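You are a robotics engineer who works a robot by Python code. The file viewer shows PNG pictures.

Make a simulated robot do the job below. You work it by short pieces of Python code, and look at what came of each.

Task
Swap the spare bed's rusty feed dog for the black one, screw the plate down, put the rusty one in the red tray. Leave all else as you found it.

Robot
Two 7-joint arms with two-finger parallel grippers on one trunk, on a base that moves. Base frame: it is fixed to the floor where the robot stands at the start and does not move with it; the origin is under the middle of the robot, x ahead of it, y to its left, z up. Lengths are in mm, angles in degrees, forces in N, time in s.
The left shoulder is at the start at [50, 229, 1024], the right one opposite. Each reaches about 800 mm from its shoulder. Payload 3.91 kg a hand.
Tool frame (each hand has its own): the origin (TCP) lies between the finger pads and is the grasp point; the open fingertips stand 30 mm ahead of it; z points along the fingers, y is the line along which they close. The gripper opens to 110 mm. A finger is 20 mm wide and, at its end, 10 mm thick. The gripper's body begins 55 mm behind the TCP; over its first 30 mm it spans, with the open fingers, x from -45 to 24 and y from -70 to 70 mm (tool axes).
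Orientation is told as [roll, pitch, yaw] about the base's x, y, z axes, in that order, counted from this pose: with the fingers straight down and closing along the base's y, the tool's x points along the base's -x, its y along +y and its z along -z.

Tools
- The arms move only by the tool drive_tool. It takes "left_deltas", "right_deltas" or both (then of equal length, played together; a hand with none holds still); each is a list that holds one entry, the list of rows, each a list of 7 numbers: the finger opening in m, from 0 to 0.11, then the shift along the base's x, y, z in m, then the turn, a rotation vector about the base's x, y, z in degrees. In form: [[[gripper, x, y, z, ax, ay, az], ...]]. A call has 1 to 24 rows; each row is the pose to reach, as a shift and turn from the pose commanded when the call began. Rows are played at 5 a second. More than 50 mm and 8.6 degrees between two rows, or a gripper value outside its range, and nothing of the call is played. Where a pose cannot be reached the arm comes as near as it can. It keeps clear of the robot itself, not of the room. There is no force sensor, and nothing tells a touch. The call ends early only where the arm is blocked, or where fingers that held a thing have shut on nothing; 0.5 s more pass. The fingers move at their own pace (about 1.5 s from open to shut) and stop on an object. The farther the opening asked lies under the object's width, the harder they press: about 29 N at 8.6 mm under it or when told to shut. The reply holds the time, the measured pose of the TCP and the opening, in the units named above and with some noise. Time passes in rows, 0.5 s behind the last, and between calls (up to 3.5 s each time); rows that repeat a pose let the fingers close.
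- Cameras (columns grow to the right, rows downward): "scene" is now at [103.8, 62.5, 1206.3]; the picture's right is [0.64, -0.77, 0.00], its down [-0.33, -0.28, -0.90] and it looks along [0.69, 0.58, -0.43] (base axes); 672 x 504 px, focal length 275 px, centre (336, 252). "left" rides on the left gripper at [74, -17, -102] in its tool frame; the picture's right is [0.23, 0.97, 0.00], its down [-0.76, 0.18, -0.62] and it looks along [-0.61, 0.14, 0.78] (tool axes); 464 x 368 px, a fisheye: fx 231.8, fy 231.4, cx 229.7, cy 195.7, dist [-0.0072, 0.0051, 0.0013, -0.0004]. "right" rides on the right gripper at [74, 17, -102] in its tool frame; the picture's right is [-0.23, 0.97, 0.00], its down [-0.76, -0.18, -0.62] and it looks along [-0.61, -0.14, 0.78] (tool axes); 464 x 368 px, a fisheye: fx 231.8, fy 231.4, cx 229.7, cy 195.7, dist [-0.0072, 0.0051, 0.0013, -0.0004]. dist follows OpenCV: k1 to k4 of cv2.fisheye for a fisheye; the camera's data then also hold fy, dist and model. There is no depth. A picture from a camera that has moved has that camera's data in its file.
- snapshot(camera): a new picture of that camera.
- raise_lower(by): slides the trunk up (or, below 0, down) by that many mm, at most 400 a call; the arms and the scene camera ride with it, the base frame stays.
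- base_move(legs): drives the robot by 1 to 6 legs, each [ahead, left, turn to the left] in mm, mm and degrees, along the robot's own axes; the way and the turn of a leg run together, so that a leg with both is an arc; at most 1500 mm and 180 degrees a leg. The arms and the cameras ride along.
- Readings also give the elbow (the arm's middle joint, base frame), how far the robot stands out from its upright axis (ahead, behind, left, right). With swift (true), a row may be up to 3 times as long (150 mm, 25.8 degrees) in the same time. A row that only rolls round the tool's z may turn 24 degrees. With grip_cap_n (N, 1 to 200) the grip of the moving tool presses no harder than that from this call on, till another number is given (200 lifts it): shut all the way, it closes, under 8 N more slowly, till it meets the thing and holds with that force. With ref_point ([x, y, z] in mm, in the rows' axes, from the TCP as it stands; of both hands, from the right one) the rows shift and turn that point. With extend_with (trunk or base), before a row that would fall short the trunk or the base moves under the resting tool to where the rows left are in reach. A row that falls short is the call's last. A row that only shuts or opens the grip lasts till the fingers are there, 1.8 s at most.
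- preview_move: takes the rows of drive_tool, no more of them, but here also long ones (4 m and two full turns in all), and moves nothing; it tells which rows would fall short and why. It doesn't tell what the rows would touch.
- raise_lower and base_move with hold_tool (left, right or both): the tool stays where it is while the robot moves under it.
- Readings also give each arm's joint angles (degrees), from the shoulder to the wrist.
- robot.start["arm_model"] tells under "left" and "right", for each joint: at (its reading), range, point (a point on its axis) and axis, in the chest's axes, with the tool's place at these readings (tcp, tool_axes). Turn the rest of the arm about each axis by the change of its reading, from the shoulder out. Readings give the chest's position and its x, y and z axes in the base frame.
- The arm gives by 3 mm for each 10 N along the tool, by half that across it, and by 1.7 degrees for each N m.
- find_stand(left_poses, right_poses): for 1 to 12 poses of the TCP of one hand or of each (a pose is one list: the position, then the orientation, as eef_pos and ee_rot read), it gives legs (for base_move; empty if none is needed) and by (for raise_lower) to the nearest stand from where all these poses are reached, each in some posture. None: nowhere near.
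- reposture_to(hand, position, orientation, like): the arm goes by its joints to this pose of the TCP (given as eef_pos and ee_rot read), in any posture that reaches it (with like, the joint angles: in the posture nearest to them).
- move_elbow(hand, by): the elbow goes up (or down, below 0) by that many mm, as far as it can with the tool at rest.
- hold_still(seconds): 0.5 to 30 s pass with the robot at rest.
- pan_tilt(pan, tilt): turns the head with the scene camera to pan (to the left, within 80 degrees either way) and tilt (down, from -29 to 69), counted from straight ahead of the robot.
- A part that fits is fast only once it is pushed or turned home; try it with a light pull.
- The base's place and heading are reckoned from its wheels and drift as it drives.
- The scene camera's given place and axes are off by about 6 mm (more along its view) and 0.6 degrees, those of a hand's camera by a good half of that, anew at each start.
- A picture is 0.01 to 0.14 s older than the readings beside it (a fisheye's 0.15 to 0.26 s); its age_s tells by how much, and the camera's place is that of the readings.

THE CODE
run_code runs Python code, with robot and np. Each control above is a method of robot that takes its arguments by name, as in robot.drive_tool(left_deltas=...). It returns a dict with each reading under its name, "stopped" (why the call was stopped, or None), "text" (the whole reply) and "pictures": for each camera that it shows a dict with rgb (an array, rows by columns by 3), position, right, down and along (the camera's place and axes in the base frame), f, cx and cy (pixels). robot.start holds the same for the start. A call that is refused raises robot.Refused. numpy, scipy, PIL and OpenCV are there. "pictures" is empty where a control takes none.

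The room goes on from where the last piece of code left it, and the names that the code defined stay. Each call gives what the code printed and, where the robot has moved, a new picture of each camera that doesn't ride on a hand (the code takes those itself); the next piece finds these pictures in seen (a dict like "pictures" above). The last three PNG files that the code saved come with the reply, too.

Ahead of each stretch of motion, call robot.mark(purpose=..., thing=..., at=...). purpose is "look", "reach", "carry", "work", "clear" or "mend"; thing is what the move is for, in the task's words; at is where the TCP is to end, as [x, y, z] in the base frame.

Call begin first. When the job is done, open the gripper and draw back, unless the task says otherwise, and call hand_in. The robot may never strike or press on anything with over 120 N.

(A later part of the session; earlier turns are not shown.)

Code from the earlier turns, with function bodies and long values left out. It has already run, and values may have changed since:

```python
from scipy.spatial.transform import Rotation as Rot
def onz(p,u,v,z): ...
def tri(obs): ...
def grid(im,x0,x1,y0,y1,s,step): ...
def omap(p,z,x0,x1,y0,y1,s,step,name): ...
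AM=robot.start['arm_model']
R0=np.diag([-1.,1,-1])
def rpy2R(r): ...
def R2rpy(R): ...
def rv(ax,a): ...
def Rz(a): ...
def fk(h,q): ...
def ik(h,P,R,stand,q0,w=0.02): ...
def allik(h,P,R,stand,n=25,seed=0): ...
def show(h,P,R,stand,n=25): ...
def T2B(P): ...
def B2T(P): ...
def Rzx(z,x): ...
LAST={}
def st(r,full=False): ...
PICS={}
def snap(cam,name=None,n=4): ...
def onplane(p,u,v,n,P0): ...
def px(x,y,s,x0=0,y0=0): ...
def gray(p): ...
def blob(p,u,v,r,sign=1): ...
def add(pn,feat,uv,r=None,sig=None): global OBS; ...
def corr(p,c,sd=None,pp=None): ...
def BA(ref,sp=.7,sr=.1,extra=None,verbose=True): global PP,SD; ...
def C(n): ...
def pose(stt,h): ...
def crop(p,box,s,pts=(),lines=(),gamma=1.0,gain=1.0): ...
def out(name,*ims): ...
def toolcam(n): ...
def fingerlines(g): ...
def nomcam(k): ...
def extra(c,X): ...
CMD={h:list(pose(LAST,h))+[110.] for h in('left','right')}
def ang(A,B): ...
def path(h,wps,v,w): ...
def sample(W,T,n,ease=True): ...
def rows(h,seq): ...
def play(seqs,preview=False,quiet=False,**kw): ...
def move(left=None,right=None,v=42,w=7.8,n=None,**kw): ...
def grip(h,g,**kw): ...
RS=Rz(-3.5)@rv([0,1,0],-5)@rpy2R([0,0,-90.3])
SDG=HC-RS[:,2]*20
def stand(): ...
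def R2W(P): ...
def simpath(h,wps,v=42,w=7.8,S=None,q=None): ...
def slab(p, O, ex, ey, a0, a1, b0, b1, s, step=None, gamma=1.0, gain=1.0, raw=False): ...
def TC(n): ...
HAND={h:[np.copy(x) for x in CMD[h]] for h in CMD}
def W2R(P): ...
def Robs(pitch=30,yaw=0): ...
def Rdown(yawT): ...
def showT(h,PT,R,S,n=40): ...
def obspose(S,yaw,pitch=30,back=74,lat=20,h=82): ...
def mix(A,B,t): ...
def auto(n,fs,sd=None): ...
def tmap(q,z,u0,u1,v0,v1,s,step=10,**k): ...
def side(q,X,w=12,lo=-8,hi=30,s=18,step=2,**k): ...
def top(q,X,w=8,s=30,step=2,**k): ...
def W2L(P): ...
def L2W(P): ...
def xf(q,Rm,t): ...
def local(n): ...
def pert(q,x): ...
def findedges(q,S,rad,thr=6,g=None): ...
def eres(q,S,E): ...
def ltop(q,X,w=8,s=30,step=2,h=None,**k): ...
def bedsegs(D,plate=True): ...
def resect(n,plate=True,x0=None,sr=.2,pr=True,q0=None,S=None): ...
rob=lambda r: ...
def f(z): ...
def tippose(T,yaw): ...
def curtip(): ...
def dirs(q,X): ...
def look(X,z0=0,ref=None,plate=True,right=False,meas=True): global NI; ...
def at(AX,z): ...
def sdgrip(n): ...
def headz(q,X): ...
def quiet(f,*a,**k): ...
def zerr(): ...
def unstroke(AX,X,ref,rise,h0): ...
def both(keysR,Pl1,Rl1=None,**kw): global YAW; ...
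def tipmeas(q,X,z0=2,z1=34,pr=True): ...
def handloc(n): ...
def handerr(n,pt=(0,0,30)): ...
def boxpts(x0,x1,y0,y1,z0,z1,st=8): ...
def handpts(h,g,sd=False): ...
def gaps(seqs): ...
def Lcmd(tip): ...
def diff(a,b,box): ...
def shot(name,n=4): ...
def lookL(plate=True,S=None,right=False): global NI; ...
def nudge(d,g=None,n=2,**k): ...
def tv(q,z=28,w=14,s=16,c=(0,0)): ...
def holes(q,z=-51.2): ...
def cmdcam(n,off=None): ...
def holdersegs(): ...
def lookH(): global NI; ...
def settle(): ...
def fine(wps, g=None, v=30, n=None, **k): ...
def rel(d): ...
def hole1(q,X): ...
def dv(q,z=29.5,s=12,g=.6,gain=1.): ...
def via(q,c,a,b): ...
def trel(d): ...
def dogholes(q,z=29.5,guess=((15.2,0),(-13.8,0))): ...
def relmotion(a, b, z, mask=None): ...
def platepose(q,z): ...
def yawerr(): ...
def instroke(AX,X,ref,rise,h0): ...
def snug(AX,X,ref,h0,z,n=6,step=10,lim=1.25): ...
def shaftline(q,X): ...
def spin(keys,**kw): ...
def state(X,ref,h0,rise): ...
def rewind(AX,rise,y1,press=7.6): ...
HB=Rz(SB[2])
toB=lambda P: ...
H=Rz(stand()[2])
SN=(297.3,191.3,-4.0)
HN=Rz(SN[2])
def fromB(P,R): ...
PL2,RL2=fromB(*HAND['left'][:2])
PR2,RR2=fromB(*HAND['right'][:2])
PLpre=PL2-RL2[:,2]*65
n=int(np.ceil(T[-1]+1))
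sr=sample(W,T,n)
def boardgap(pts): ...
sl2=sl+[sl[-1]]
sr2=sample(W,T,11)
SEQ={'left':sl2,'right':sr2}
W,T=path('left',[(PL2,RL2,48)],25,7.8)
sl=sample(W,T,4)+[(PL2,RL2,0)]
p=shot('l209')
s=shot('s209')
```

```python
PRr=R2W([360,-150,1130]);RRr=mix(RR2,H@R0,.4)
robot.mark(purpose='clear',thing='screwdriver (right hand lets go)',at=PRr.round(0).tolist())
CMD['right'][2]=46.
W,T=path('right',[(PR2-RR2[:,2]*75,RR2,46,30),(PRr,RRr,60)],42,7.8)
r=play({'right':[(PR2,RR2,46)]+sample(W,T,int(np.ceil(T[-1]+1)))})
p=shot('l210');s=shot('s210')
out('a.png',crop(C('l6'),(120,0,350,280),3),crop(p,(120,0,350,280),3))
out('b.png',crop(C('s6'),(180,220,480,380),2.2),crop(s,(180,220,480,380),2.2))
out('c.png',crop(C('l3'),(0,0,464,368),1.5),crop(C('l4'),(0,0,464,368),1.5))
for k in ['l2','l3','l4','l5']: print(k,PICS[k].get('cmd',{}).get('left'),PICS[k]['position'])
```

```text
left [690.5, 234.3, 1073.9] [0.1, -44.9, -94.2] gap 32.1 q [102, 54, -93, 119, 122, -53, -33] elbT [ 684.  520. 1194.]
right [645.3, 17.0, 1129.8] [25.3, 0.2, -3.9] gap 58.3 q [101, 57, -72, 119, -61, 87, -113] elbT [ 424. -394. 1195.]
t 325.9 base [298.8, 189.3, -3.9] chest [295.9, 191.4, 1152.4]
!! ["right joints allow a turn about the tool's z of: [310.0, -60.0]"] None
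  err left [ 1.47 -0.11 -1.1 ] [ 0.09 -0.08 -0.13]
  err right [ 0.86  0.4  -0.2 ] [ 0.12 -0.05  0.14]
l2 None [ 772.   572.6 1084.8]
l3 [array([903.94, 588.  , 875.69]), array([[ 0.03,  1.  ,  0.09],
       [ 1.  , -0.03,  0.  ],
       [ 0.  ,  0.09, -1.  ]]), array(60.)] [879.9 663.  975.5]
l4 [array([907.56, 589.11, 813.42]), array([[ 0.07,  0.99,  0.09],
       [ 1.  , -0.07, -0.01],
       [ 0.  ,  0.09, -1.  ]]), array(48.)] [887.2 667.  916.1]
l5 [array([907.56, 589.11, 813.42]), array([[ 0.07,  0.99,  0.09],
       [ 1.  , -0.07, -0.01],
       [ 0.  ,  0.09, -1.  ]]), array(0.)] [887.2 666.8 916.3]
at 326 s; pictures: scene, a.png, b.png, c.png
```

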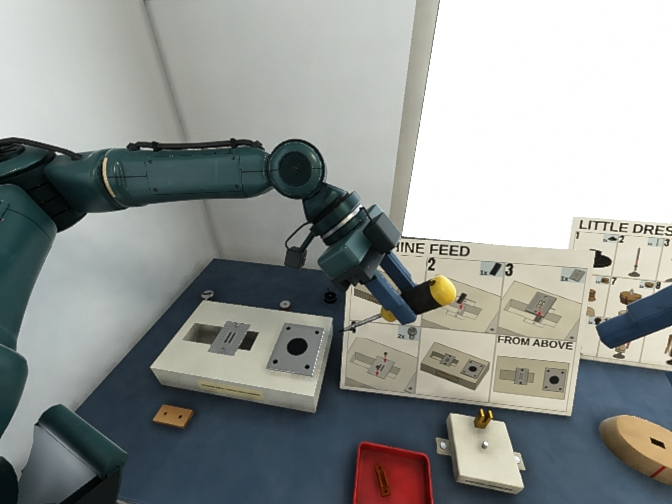

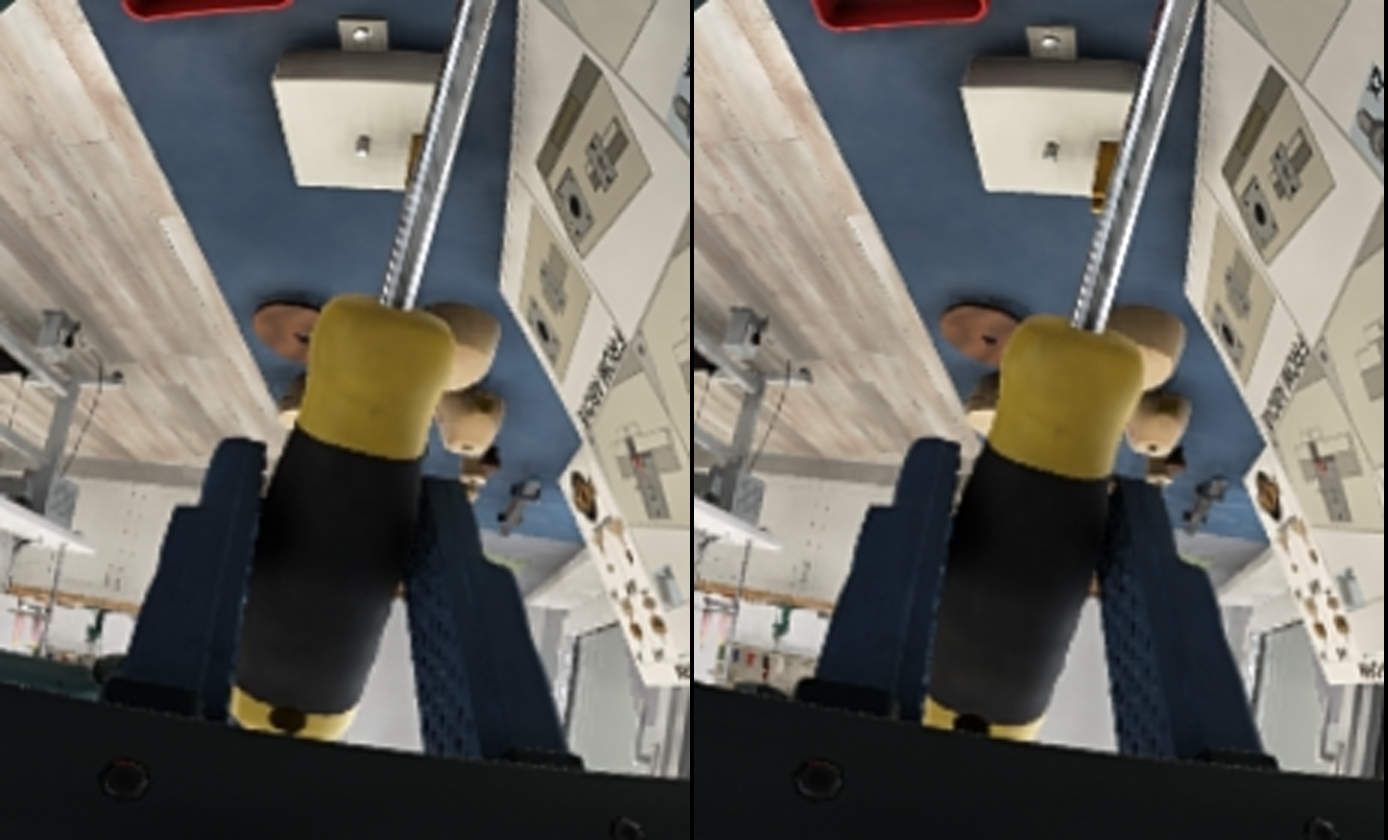

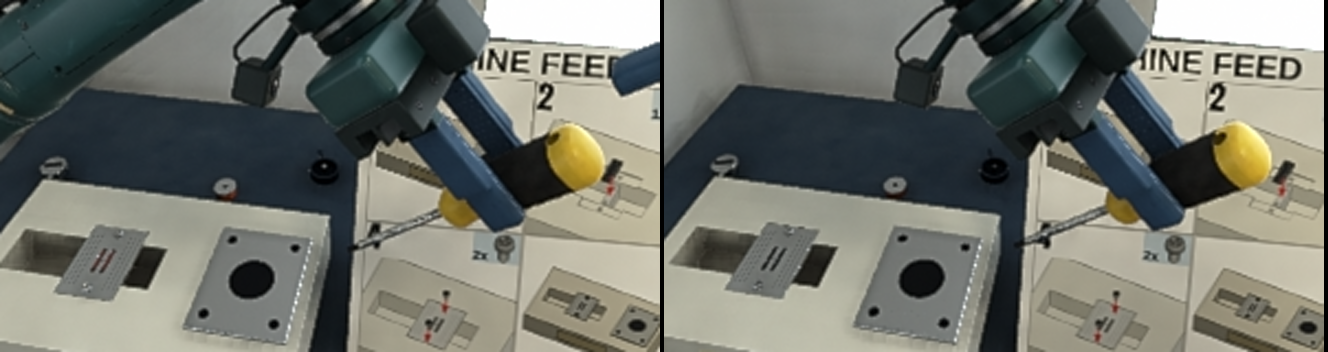

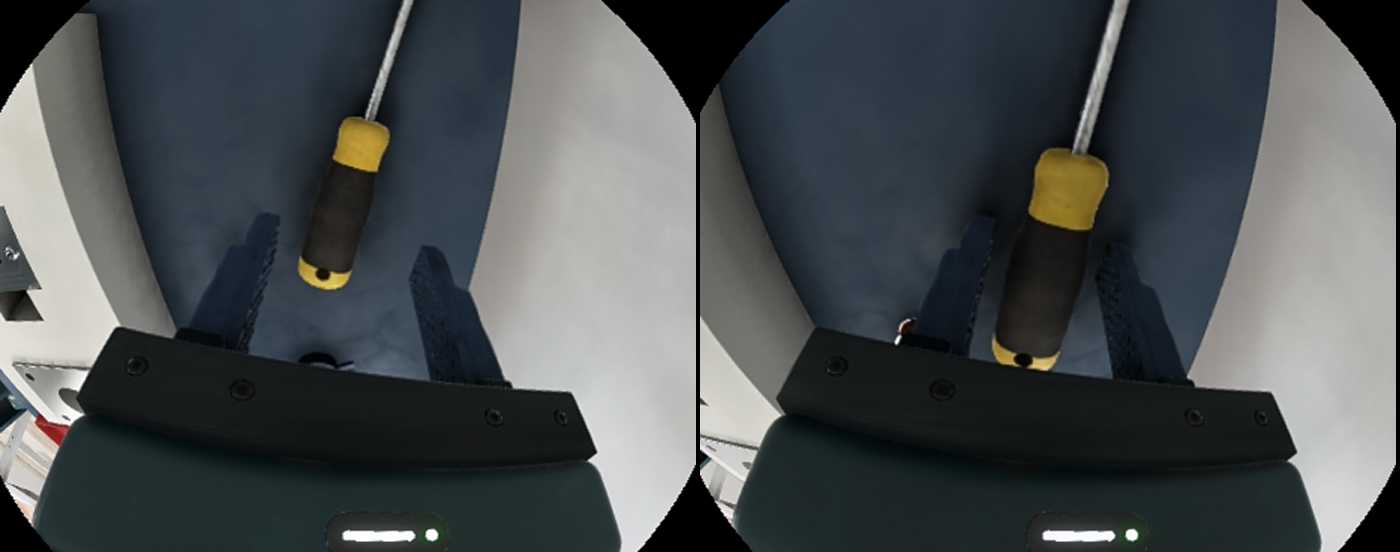

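```python
RS2=Rot.from_rotvec(RS[:,0]*np.radians(2.5)).as_matrix()@RS
print(RS2)
SDP=SDG+RS[:,0]*4+[0,0,1]
wl=[(T2B([790,260,1055]),HN@Rzx([0,-.5,-1],[0,1,0]),0),(T2B([890,360,1000]),HN@Rzx([0,-.2,-1],[0,1,0]),0),(SDP+[-25,-6,110],RS2,0),(SDP+[-2,0,50],RS2,0,30)]
W,T=path('left',wl,42,7.8);n=int(np.ceil(T[-1]+1));sl=sample(W,T,n);print(n)
SDpts=np.vstack([boxpts(-60,45,-16,16,5,37),boxpts(45,150,-3,3,18,24)])
for P,R,g in sl:
    A=np.vstack([handpts('left',32),SDpts])[::3]@R.T+P;t=np.array([B2T(a) for a in A])
    print(B2T(P).round(0),'board',int(boardgap(A)),'zmin',int(t[:,2].min()),'umax',int(t[:,0].max()),'vmax',int(t[:,1].max()))
play({'left':sl+[(SDP+[0,0,25],RS2,0),(SDP,RS2,0)]},preview=True)
simpath('left',wl+[(SDP,RS2,0)])
```

```text
[[ 0.07  1.    0.04]
 [ 1.   -0.07 -0.  ]
 [ 0.    0.04 -1.  ]]
14
[ 730.  120. 1072.] board 83 zmin 957 umax 824 vmax 303
[ 746.  158. 1068.] board 88 zmin 960 umax 839 vmax 337
[ 763.  196. 1063.] board 84 zmin 964 umax 854 vmax 372
[ 779.  235. 1058.] board 88 zmin 968 umax 869 vmax 406
[ 799.  269. 1050.] board 88 zmin 969 umax 888 vmax 435
[ 827.  297. 1035.] board 70 zmin 964 umax 914 vmax 457
[ 854.  324. 1020.] board 73 zmin 957 umax 941 vmax 477
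[ 882.  352. 1004.] board 99 zmin 951 umax 967 vmax 497
[911. 371. 982.] board 128 zmin 938 umax 993 vmax 512
[940. 387. 957.] board 156 zmin 921 umax 1020 vmax 530
[970. 403. 932.] board 185 zmin 899 umax 1047 vmax 548
[986. 408. 905.] board 195 zmin 873 umax 1063 vmax 553
[997. 409. 877.] board 200 zmin 845 umax 1074 vmax 554
[1002.  409.  864.] board 202 zmin 833 umax 1079 vmax 554
every row is in reach
left 0 [103.  56. -93. 118. 122. -56. -35.] e0.0 elT [ 676.  531. 1193.]
left 3 [106.  67. -96. 111. 120. -76. -47.] e0.0 elT [ 636.  573. 1188.]
left 6 [ 104.   66. -100.   95.  110.  -85.  -62.] e0.0 elT [ 640.  571. 1184.]
left 9 [  98.   58. -105.   73.  100.  -81.  -76.] e0.0 elT [ 674.  536. 1173.]
left 12 [  87.   46. -106.   51.  100.  -73.  -86.] e0.0 elT [ 709.  484. 1136.]
left 14 [  80.   41. -105.   41.  102.  -67.  -91.] e0.0 elT [ 717.  460. 1103.]
at 326 s; pictures: scene
```

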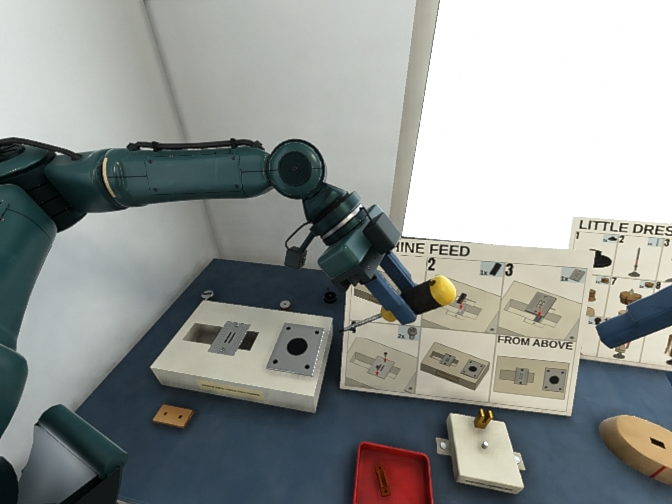

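```python
a=onz(C('s6'),*px(251,279,2.2,180,220),841);b=onz(C('s210'),*px(257,278,2.2,180,220),841)
a2=onz(C('s6'),*px(225,186,2.2,180,220),790);b2=onz(C('s210'),*px(230,184,2.2,180,220),790)
print(b-a,b2-a2)
dr=((b-a)+(b2-a2))/2;assert np.linalg.norm(dr)<12
SDP=SDG+RS[:,0]*4+[0,0,1]+dr+[-3,0,0]
wl[2]=(SDP+[-25,-6,110],RS2,0);wl[3]=(SDP+[-2,0,50],RS2,0,30)
robot.mark(purpose='carry',thing='screwdriver back to its place',at=SDP.round(0).tolist())
r=move(left=wl)
p=shot('l211');s=shot('s211')
L=[np.array([909,589,778.5])+dr+RS[:,0]*t for t in np.linspace(-55,150,8)]
out('a.png',crop(C('l3'),(0,0,464,368),1.5),crop(p,(0,0,464,368),1.5,lines=[L]))
out('b.png',crop(s,(160,160,400,380),4,lines=[L]))
```

```text
[ 0.54 -1.51  0.  ] [ 1.44 -0.39  0.  ]
left [904.0, 591.8, 863.8] [2.6, -0.2, -94.0] gap 32.1 q [86, 46, -106, 50, 100, -72, -87] elbT [ 709.  481. 1132.]
right [645.1, 17.4, 1130.2] [25.2, 0.2, -3.9] gap 58.3 q [101, 57, -72, 119, -61, 87, -112] elbT [ 426. -388. 1191.]
t 329.2 base [298.8, 189.3, -3.9] chest [295.4, 192.5, 1151.0]
!! ["left joints allow a turn about the tool's z of: [80.0, -260.0]"] None
  err left [ 0.18 -0.34 -0.63] [-0.23 -0.08 -0.2 ]
  err right [0.66 0.8  0.2 ] [ 0.02 -0.04  0.14]
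at 329 s; pictures: scene, a.png, b.png
```

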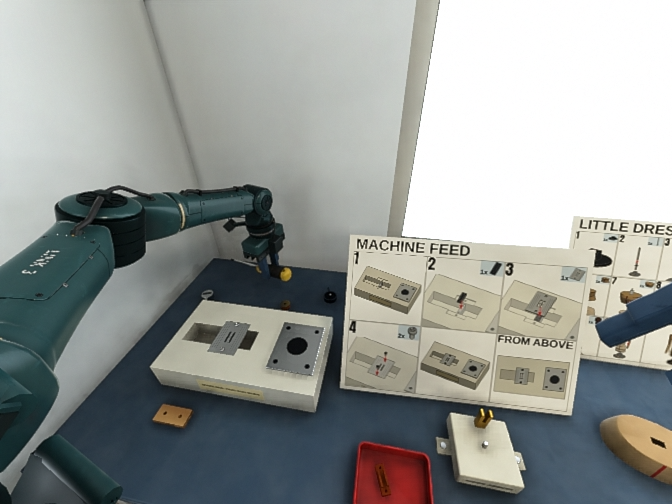

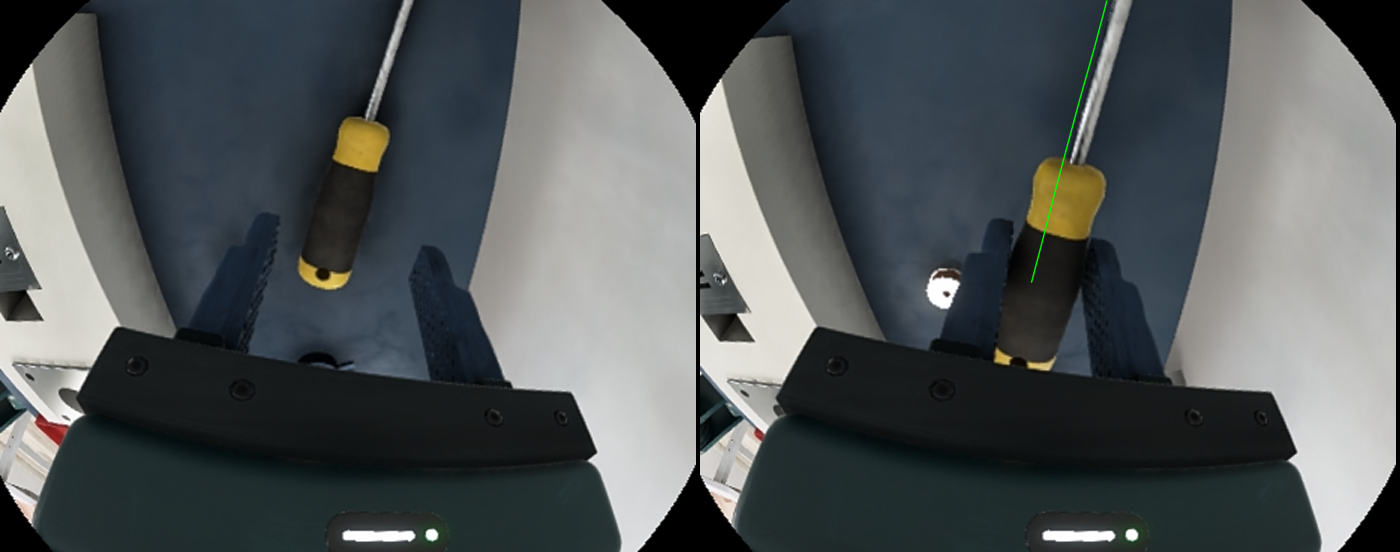

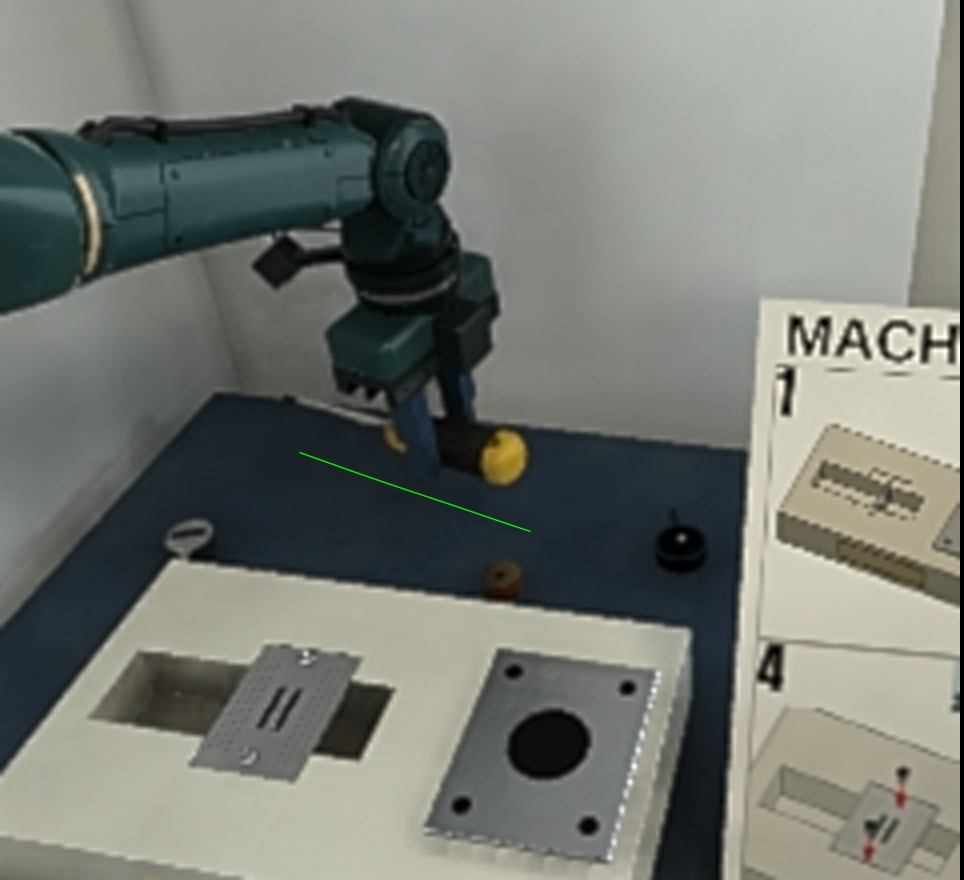

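```python
r=play({'left':[(SDP+[-1.5,0,36],RS2,0),(SDP+[-.7,0,18],RS2,0),(SDP+[0,0,6],RS2,0),(SDP+[0,0,1.5],RS2,0),(SDP+[0,0,-.3],RS2,0)]})
p=shot('l212');s=shot('s212')
out('a.png',crop(C('l5'),(120,0,350,280),3,gamma=.7),crop(p,(120,0,350,280),3,gamma=.7))
out('b.png',crop(s,(210,230,320,320),8,gamma=.7))
```

```text
left [907.4, 592.3, 814.8] [2.7, -0.1, -93.9] gap 32.1 q [80, 42, -104, 42, 101, -68, -90] elbT [ 715.  463. 1100.]
right [645.2, 17.3, 1130.1] [25.2, 0.2, -3.9] gap 58.3 q [101, 57, -72, 119, -61, 87, -112] elbT [ 426. -388. 1191.]
t 330.4 base [298.8, 189.3, -3.9] chest [295.4, 192.4, 1151.0]
!! ["left joints allow a turn about the tool's z of: [80.0, -260.0]"] None
  err left [1.58 0.16 0.67] [-0.14 -0.19 -0.1 ]
  err right [0.76 0.7  0.1 ] [ 0.02 -0.04  0.14]
at 330 s; pictures: scene, a.png, b.png
```

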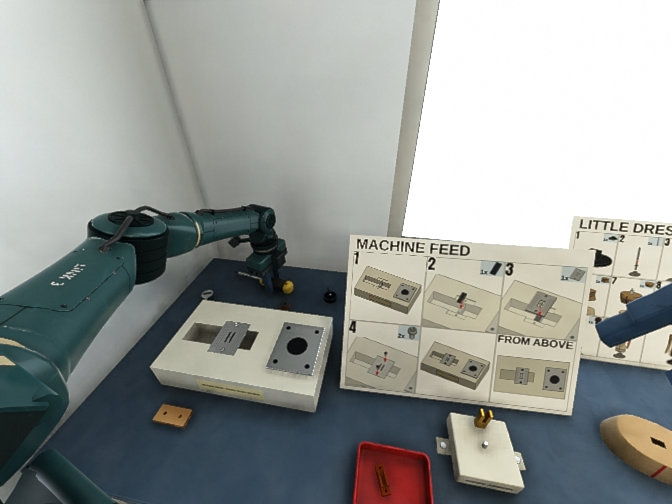

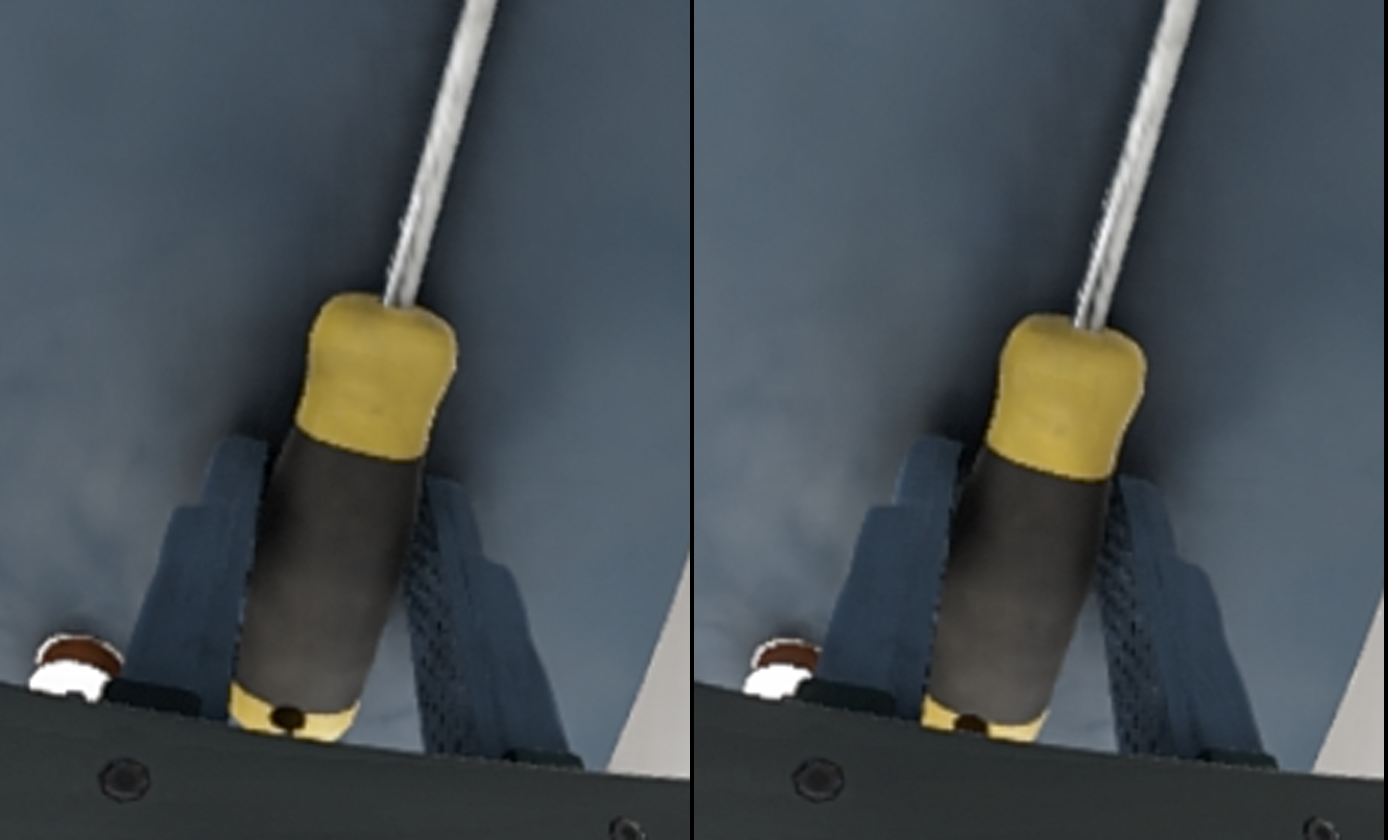

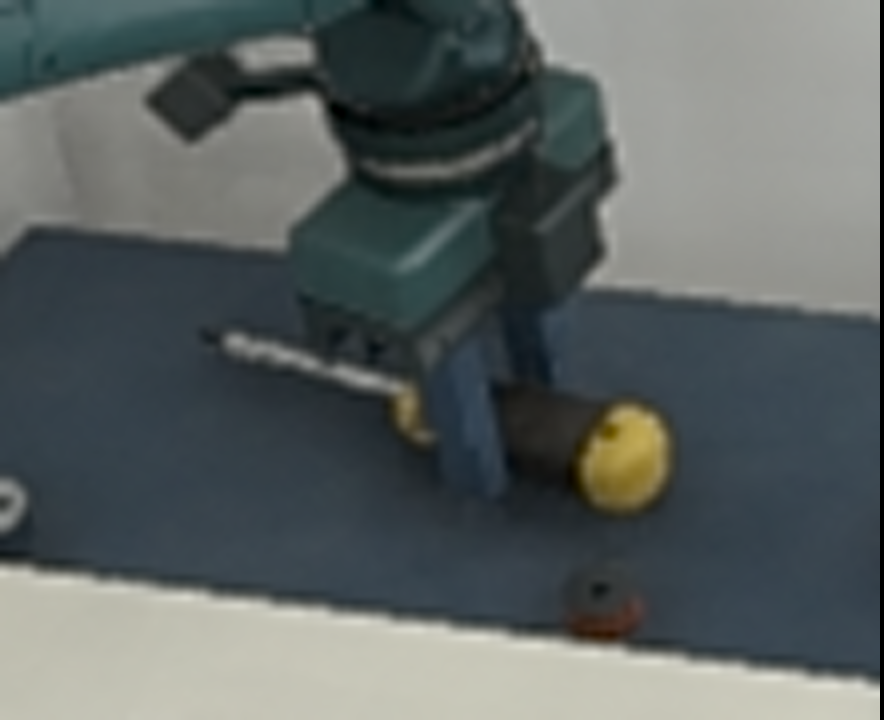

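```python
PE=T2B([790,330,1030])
robot.mark(purpose='clear',thing='screwdriver',at=PE.round(0).tolist())
r=grip('left',48)
p=shot('l213')
out('a.png',crop(C('l4'),(120,0,350,280),3,gamma=.7),crop(p,(120,0,350,280),3,gamma=.7))
RE=HN@Rzx([.35,0,-1],[0,1,0])
wl=[(SDP+[-3,0,65],RS2,48,30),(SDP+[-40,-12,135],mix(RS2,RE,.2),60),(PE,RE,70)]
move(left=wl,preview=True);simpath('left',wl)
```

```text
left [907.8, 591.7, 813.1] [2.7, 0.3, -94.0] gap 48.0 q [80, 42, -104, 42, 100, -68, -90] elbT [ 715.  457. 1098.]
right [645.1, 17.3, 1130.1] [25.2, 0.2, -3.9] gap 58.3 q [101, 57, -72, 119, -61, 87, -112] elbT [ 426. -388. 1191.]
t 331.0 base [298.8, 189.3, -3.9] chest [295.3, 192.4, 1151.0]
!! ["left joints allow a turn about the tool's z of: [80.0, -260.0]"] None
  err left [ 1.98 -0.44 -1.03] [ 0.26 -0.22 -0.2 ]
  err right [0.66 0.7  0.1 ] [ 0.02 -0.04  0.14]
every row is in reach
left 0 [  82.   43. -104.   46.  100.  -69.  -88.] e0.0 elT [ 713.  472. 1113.]
left 3 [  97.   58. -104.   72.   95.  -78.  -76.] e0.0 elT [ 675.  536. 1168.]
left 6 [ 105.   74. -101.  113.   86.  -80.  -50.] e0.0 elT [ 607.  598. 1175.]
left 8 [109.  78. -98. 129.  85. -84. -39.] e0.0 elT [ 588.  610. 1176.]
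at 331 s; pictures: scene, a.png
```

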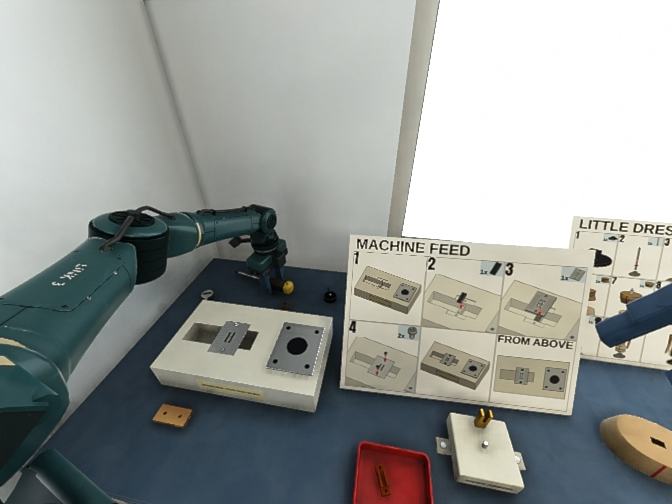

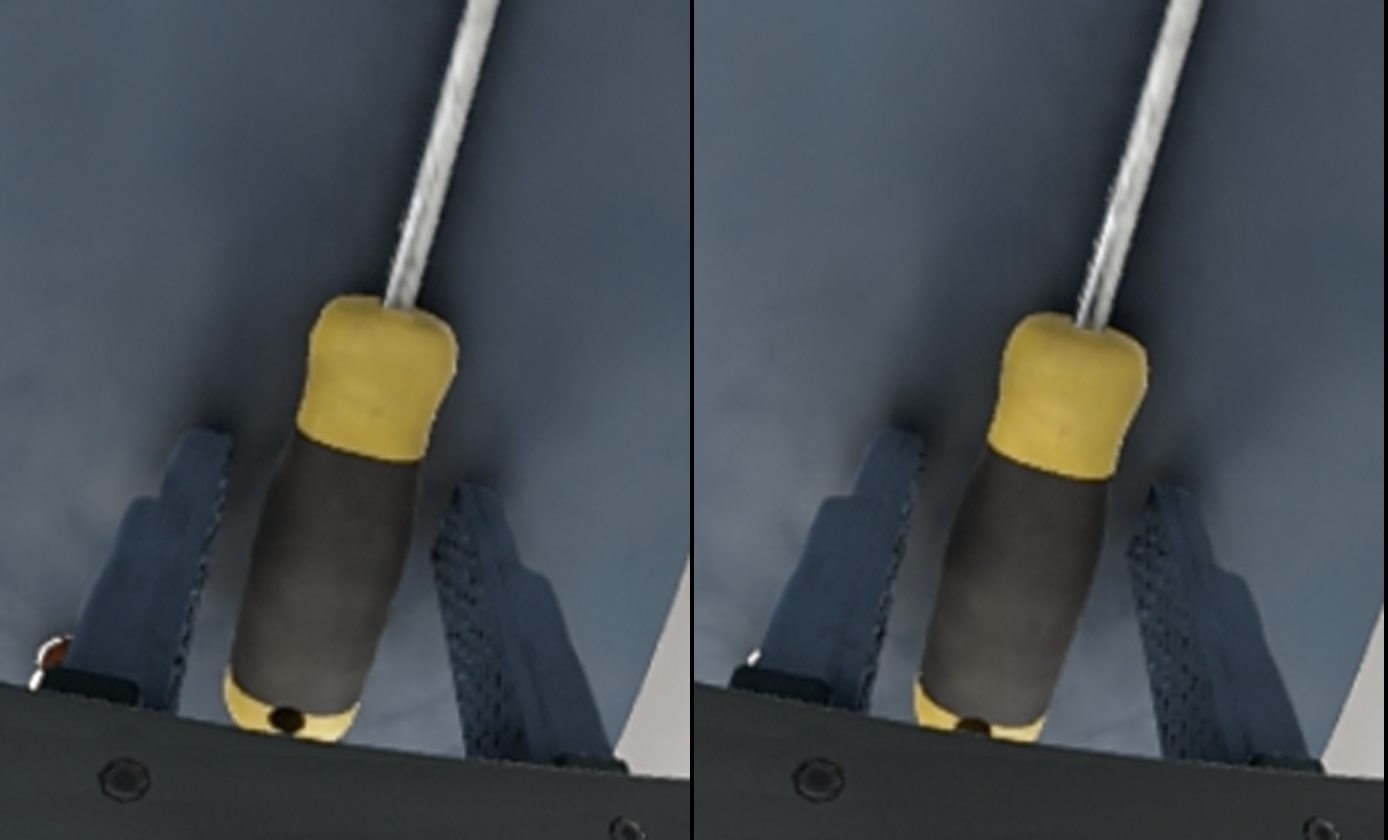

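```python
PE=T2B([880,340,1020]);RE=RS2
wl=[(SDP+[-3,0,65],RS2,48,30),(SDP+[-35,-15,135],RS2,60),(PE,RE,70)]
W,T=path('left',wl,42,7.8);q=np.array(LAST['left_joint angles']);vm=0
for P,R,g in sample(W,T,9):
    q,e,el=ik('left',P,R,stand(),q);vm=max(vm,B2T(el)[1]);bg=boardgap(handpts('left',g)[::5]@R.T+P)
print(vm,bg);assert vm<590 and bg>60
robot.mark(purpose='clear',thing='screwdriver',at=PE.round(0).tolist())
r=move(left=wl)
p=shot('l214');s=shot('s214')
out('a.png',crop(C('s3'),(120,230,560,504),1.55,gamma=.8),crop(s,(120,230,560,504),1.55,gamma=.8))
out('b.png',crop(C('l2'),(0,0,464,368),1.5),crop(p,(0,0,464,368),1.5))
out('c.png',crop(s,(130,240,460,504),4,gamma=.8))
```

```text
552.1558961448135 113.29002559205054
left [798.3, 503.9, 1019.4] [2.5, 0.1, -93.9] gap 70.1 q [108, 61, -104, 95, 97, -90, -57] elbT [ 657.  555. 1197.]
right [645.1, 17.4, 1130.0] [25.2, 0.2, -3.9] gap 58.3 q [101, 57, -72, 119, -61, 87, -113] elbT [ 423. -391. 1193.]
t 333.2 base [298.8, 189.3, -3.9] chest [294.9, 191.4, 1152.5]
!! ["left joints allow a turn about the tool's z of: [110.0, -230.0]"] None
  err left [-0.66  2.23 -0.6 ] [ 0.07 -0.01 -0.1 ]
  err right [0.66 0.8  0.  ] [ 0.02 -0.04  0.14]
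at 333 s; pictures: scene, a.png, b.png, c.png
```

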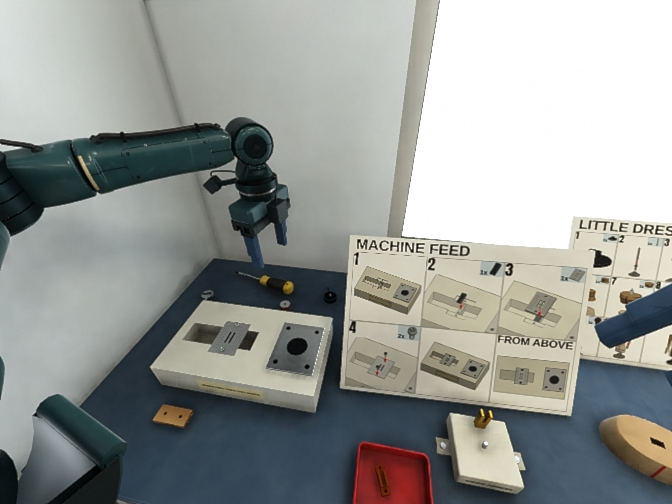

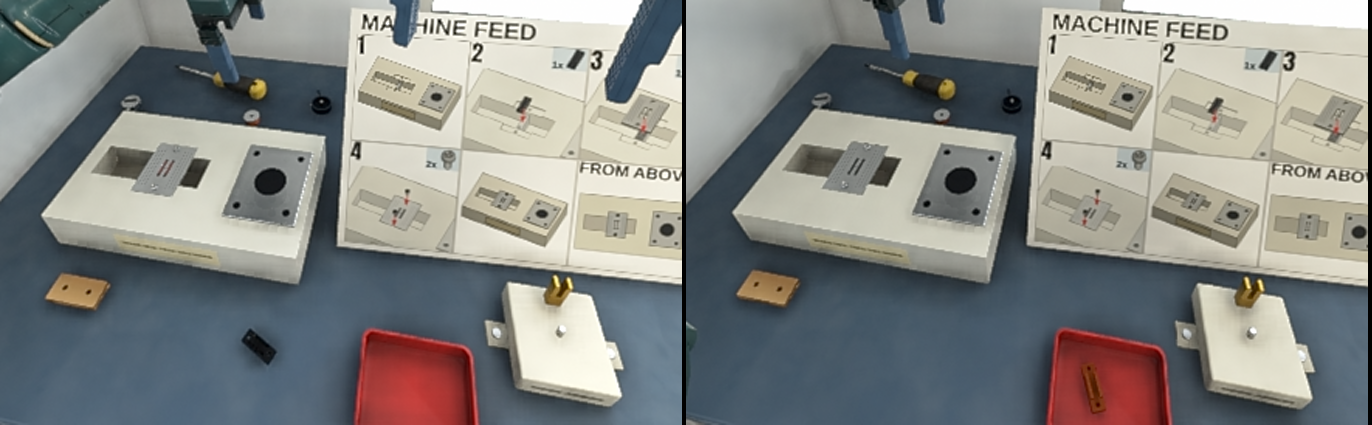

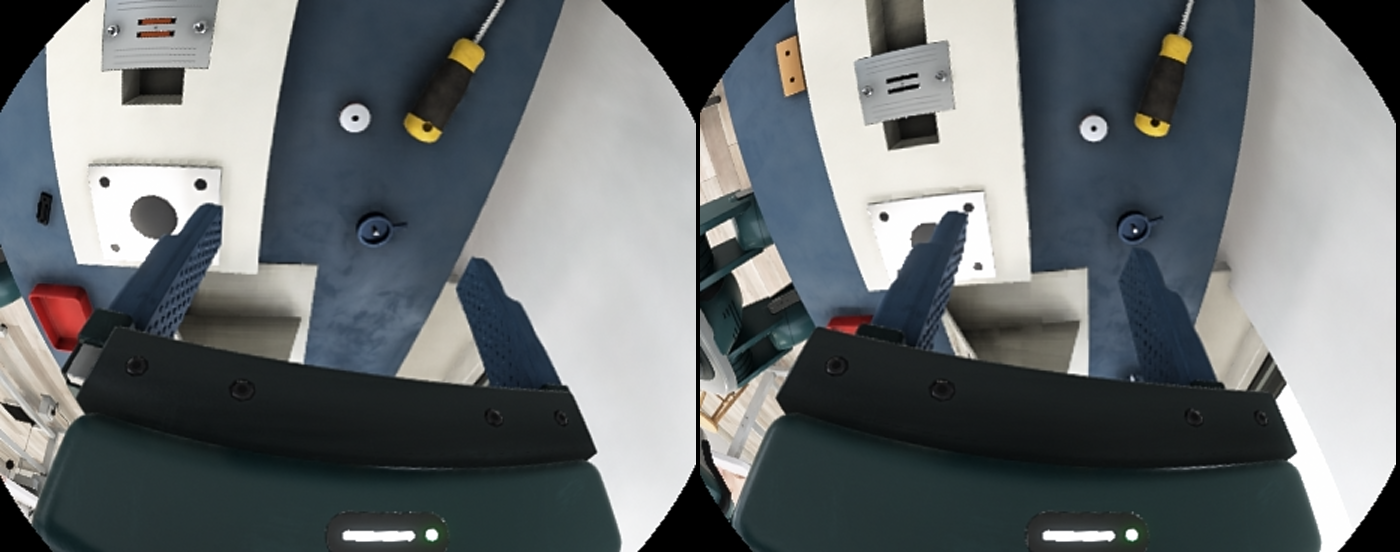

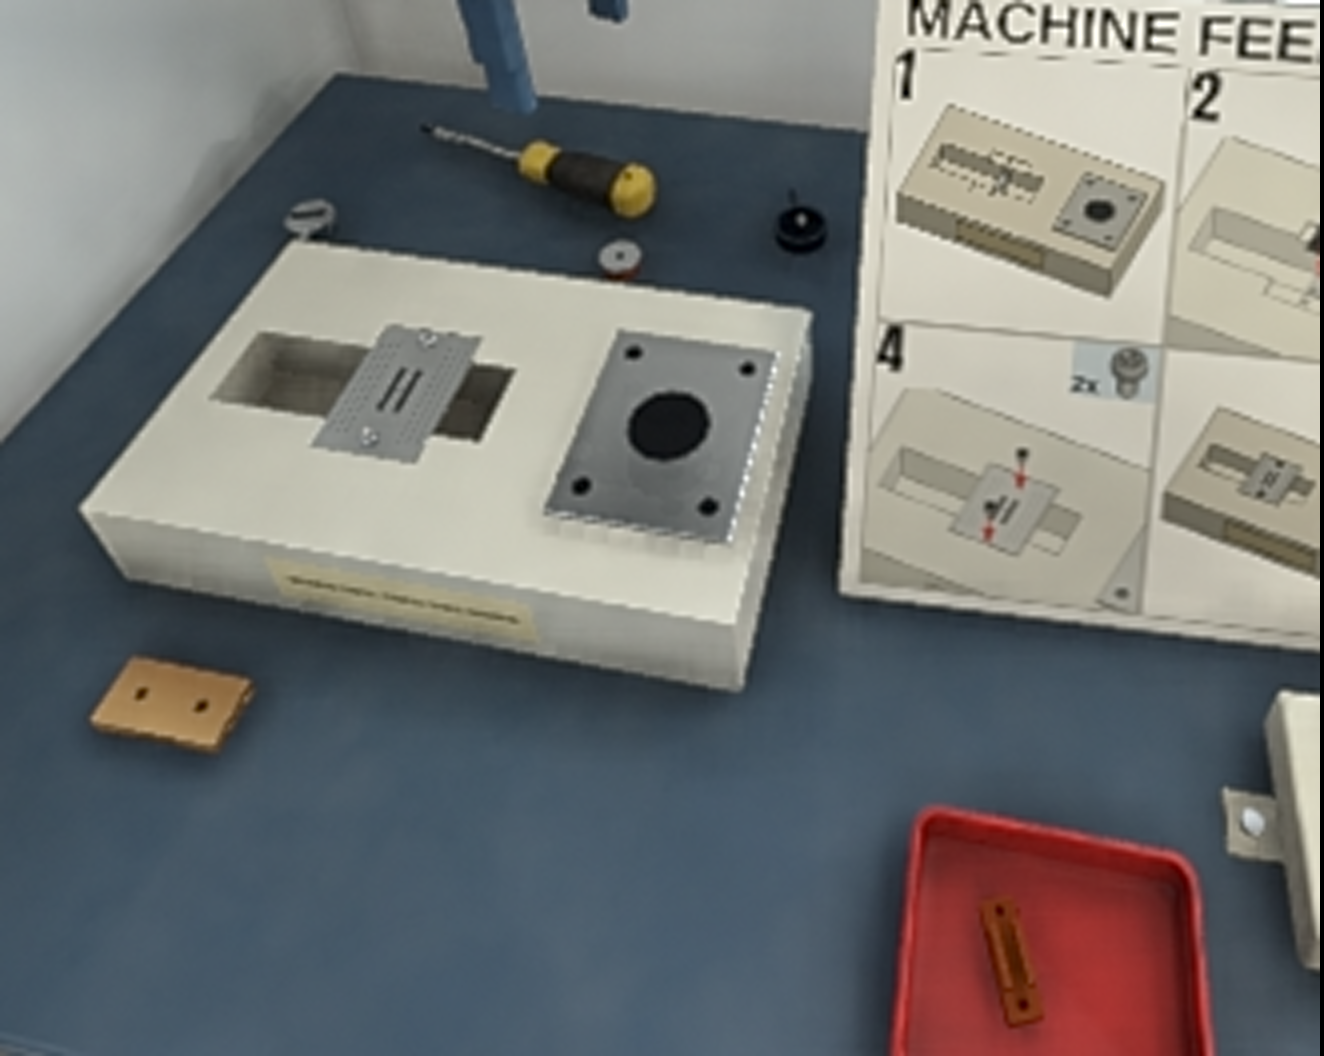

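Request:
hand_in()

```text
Handed in.
```

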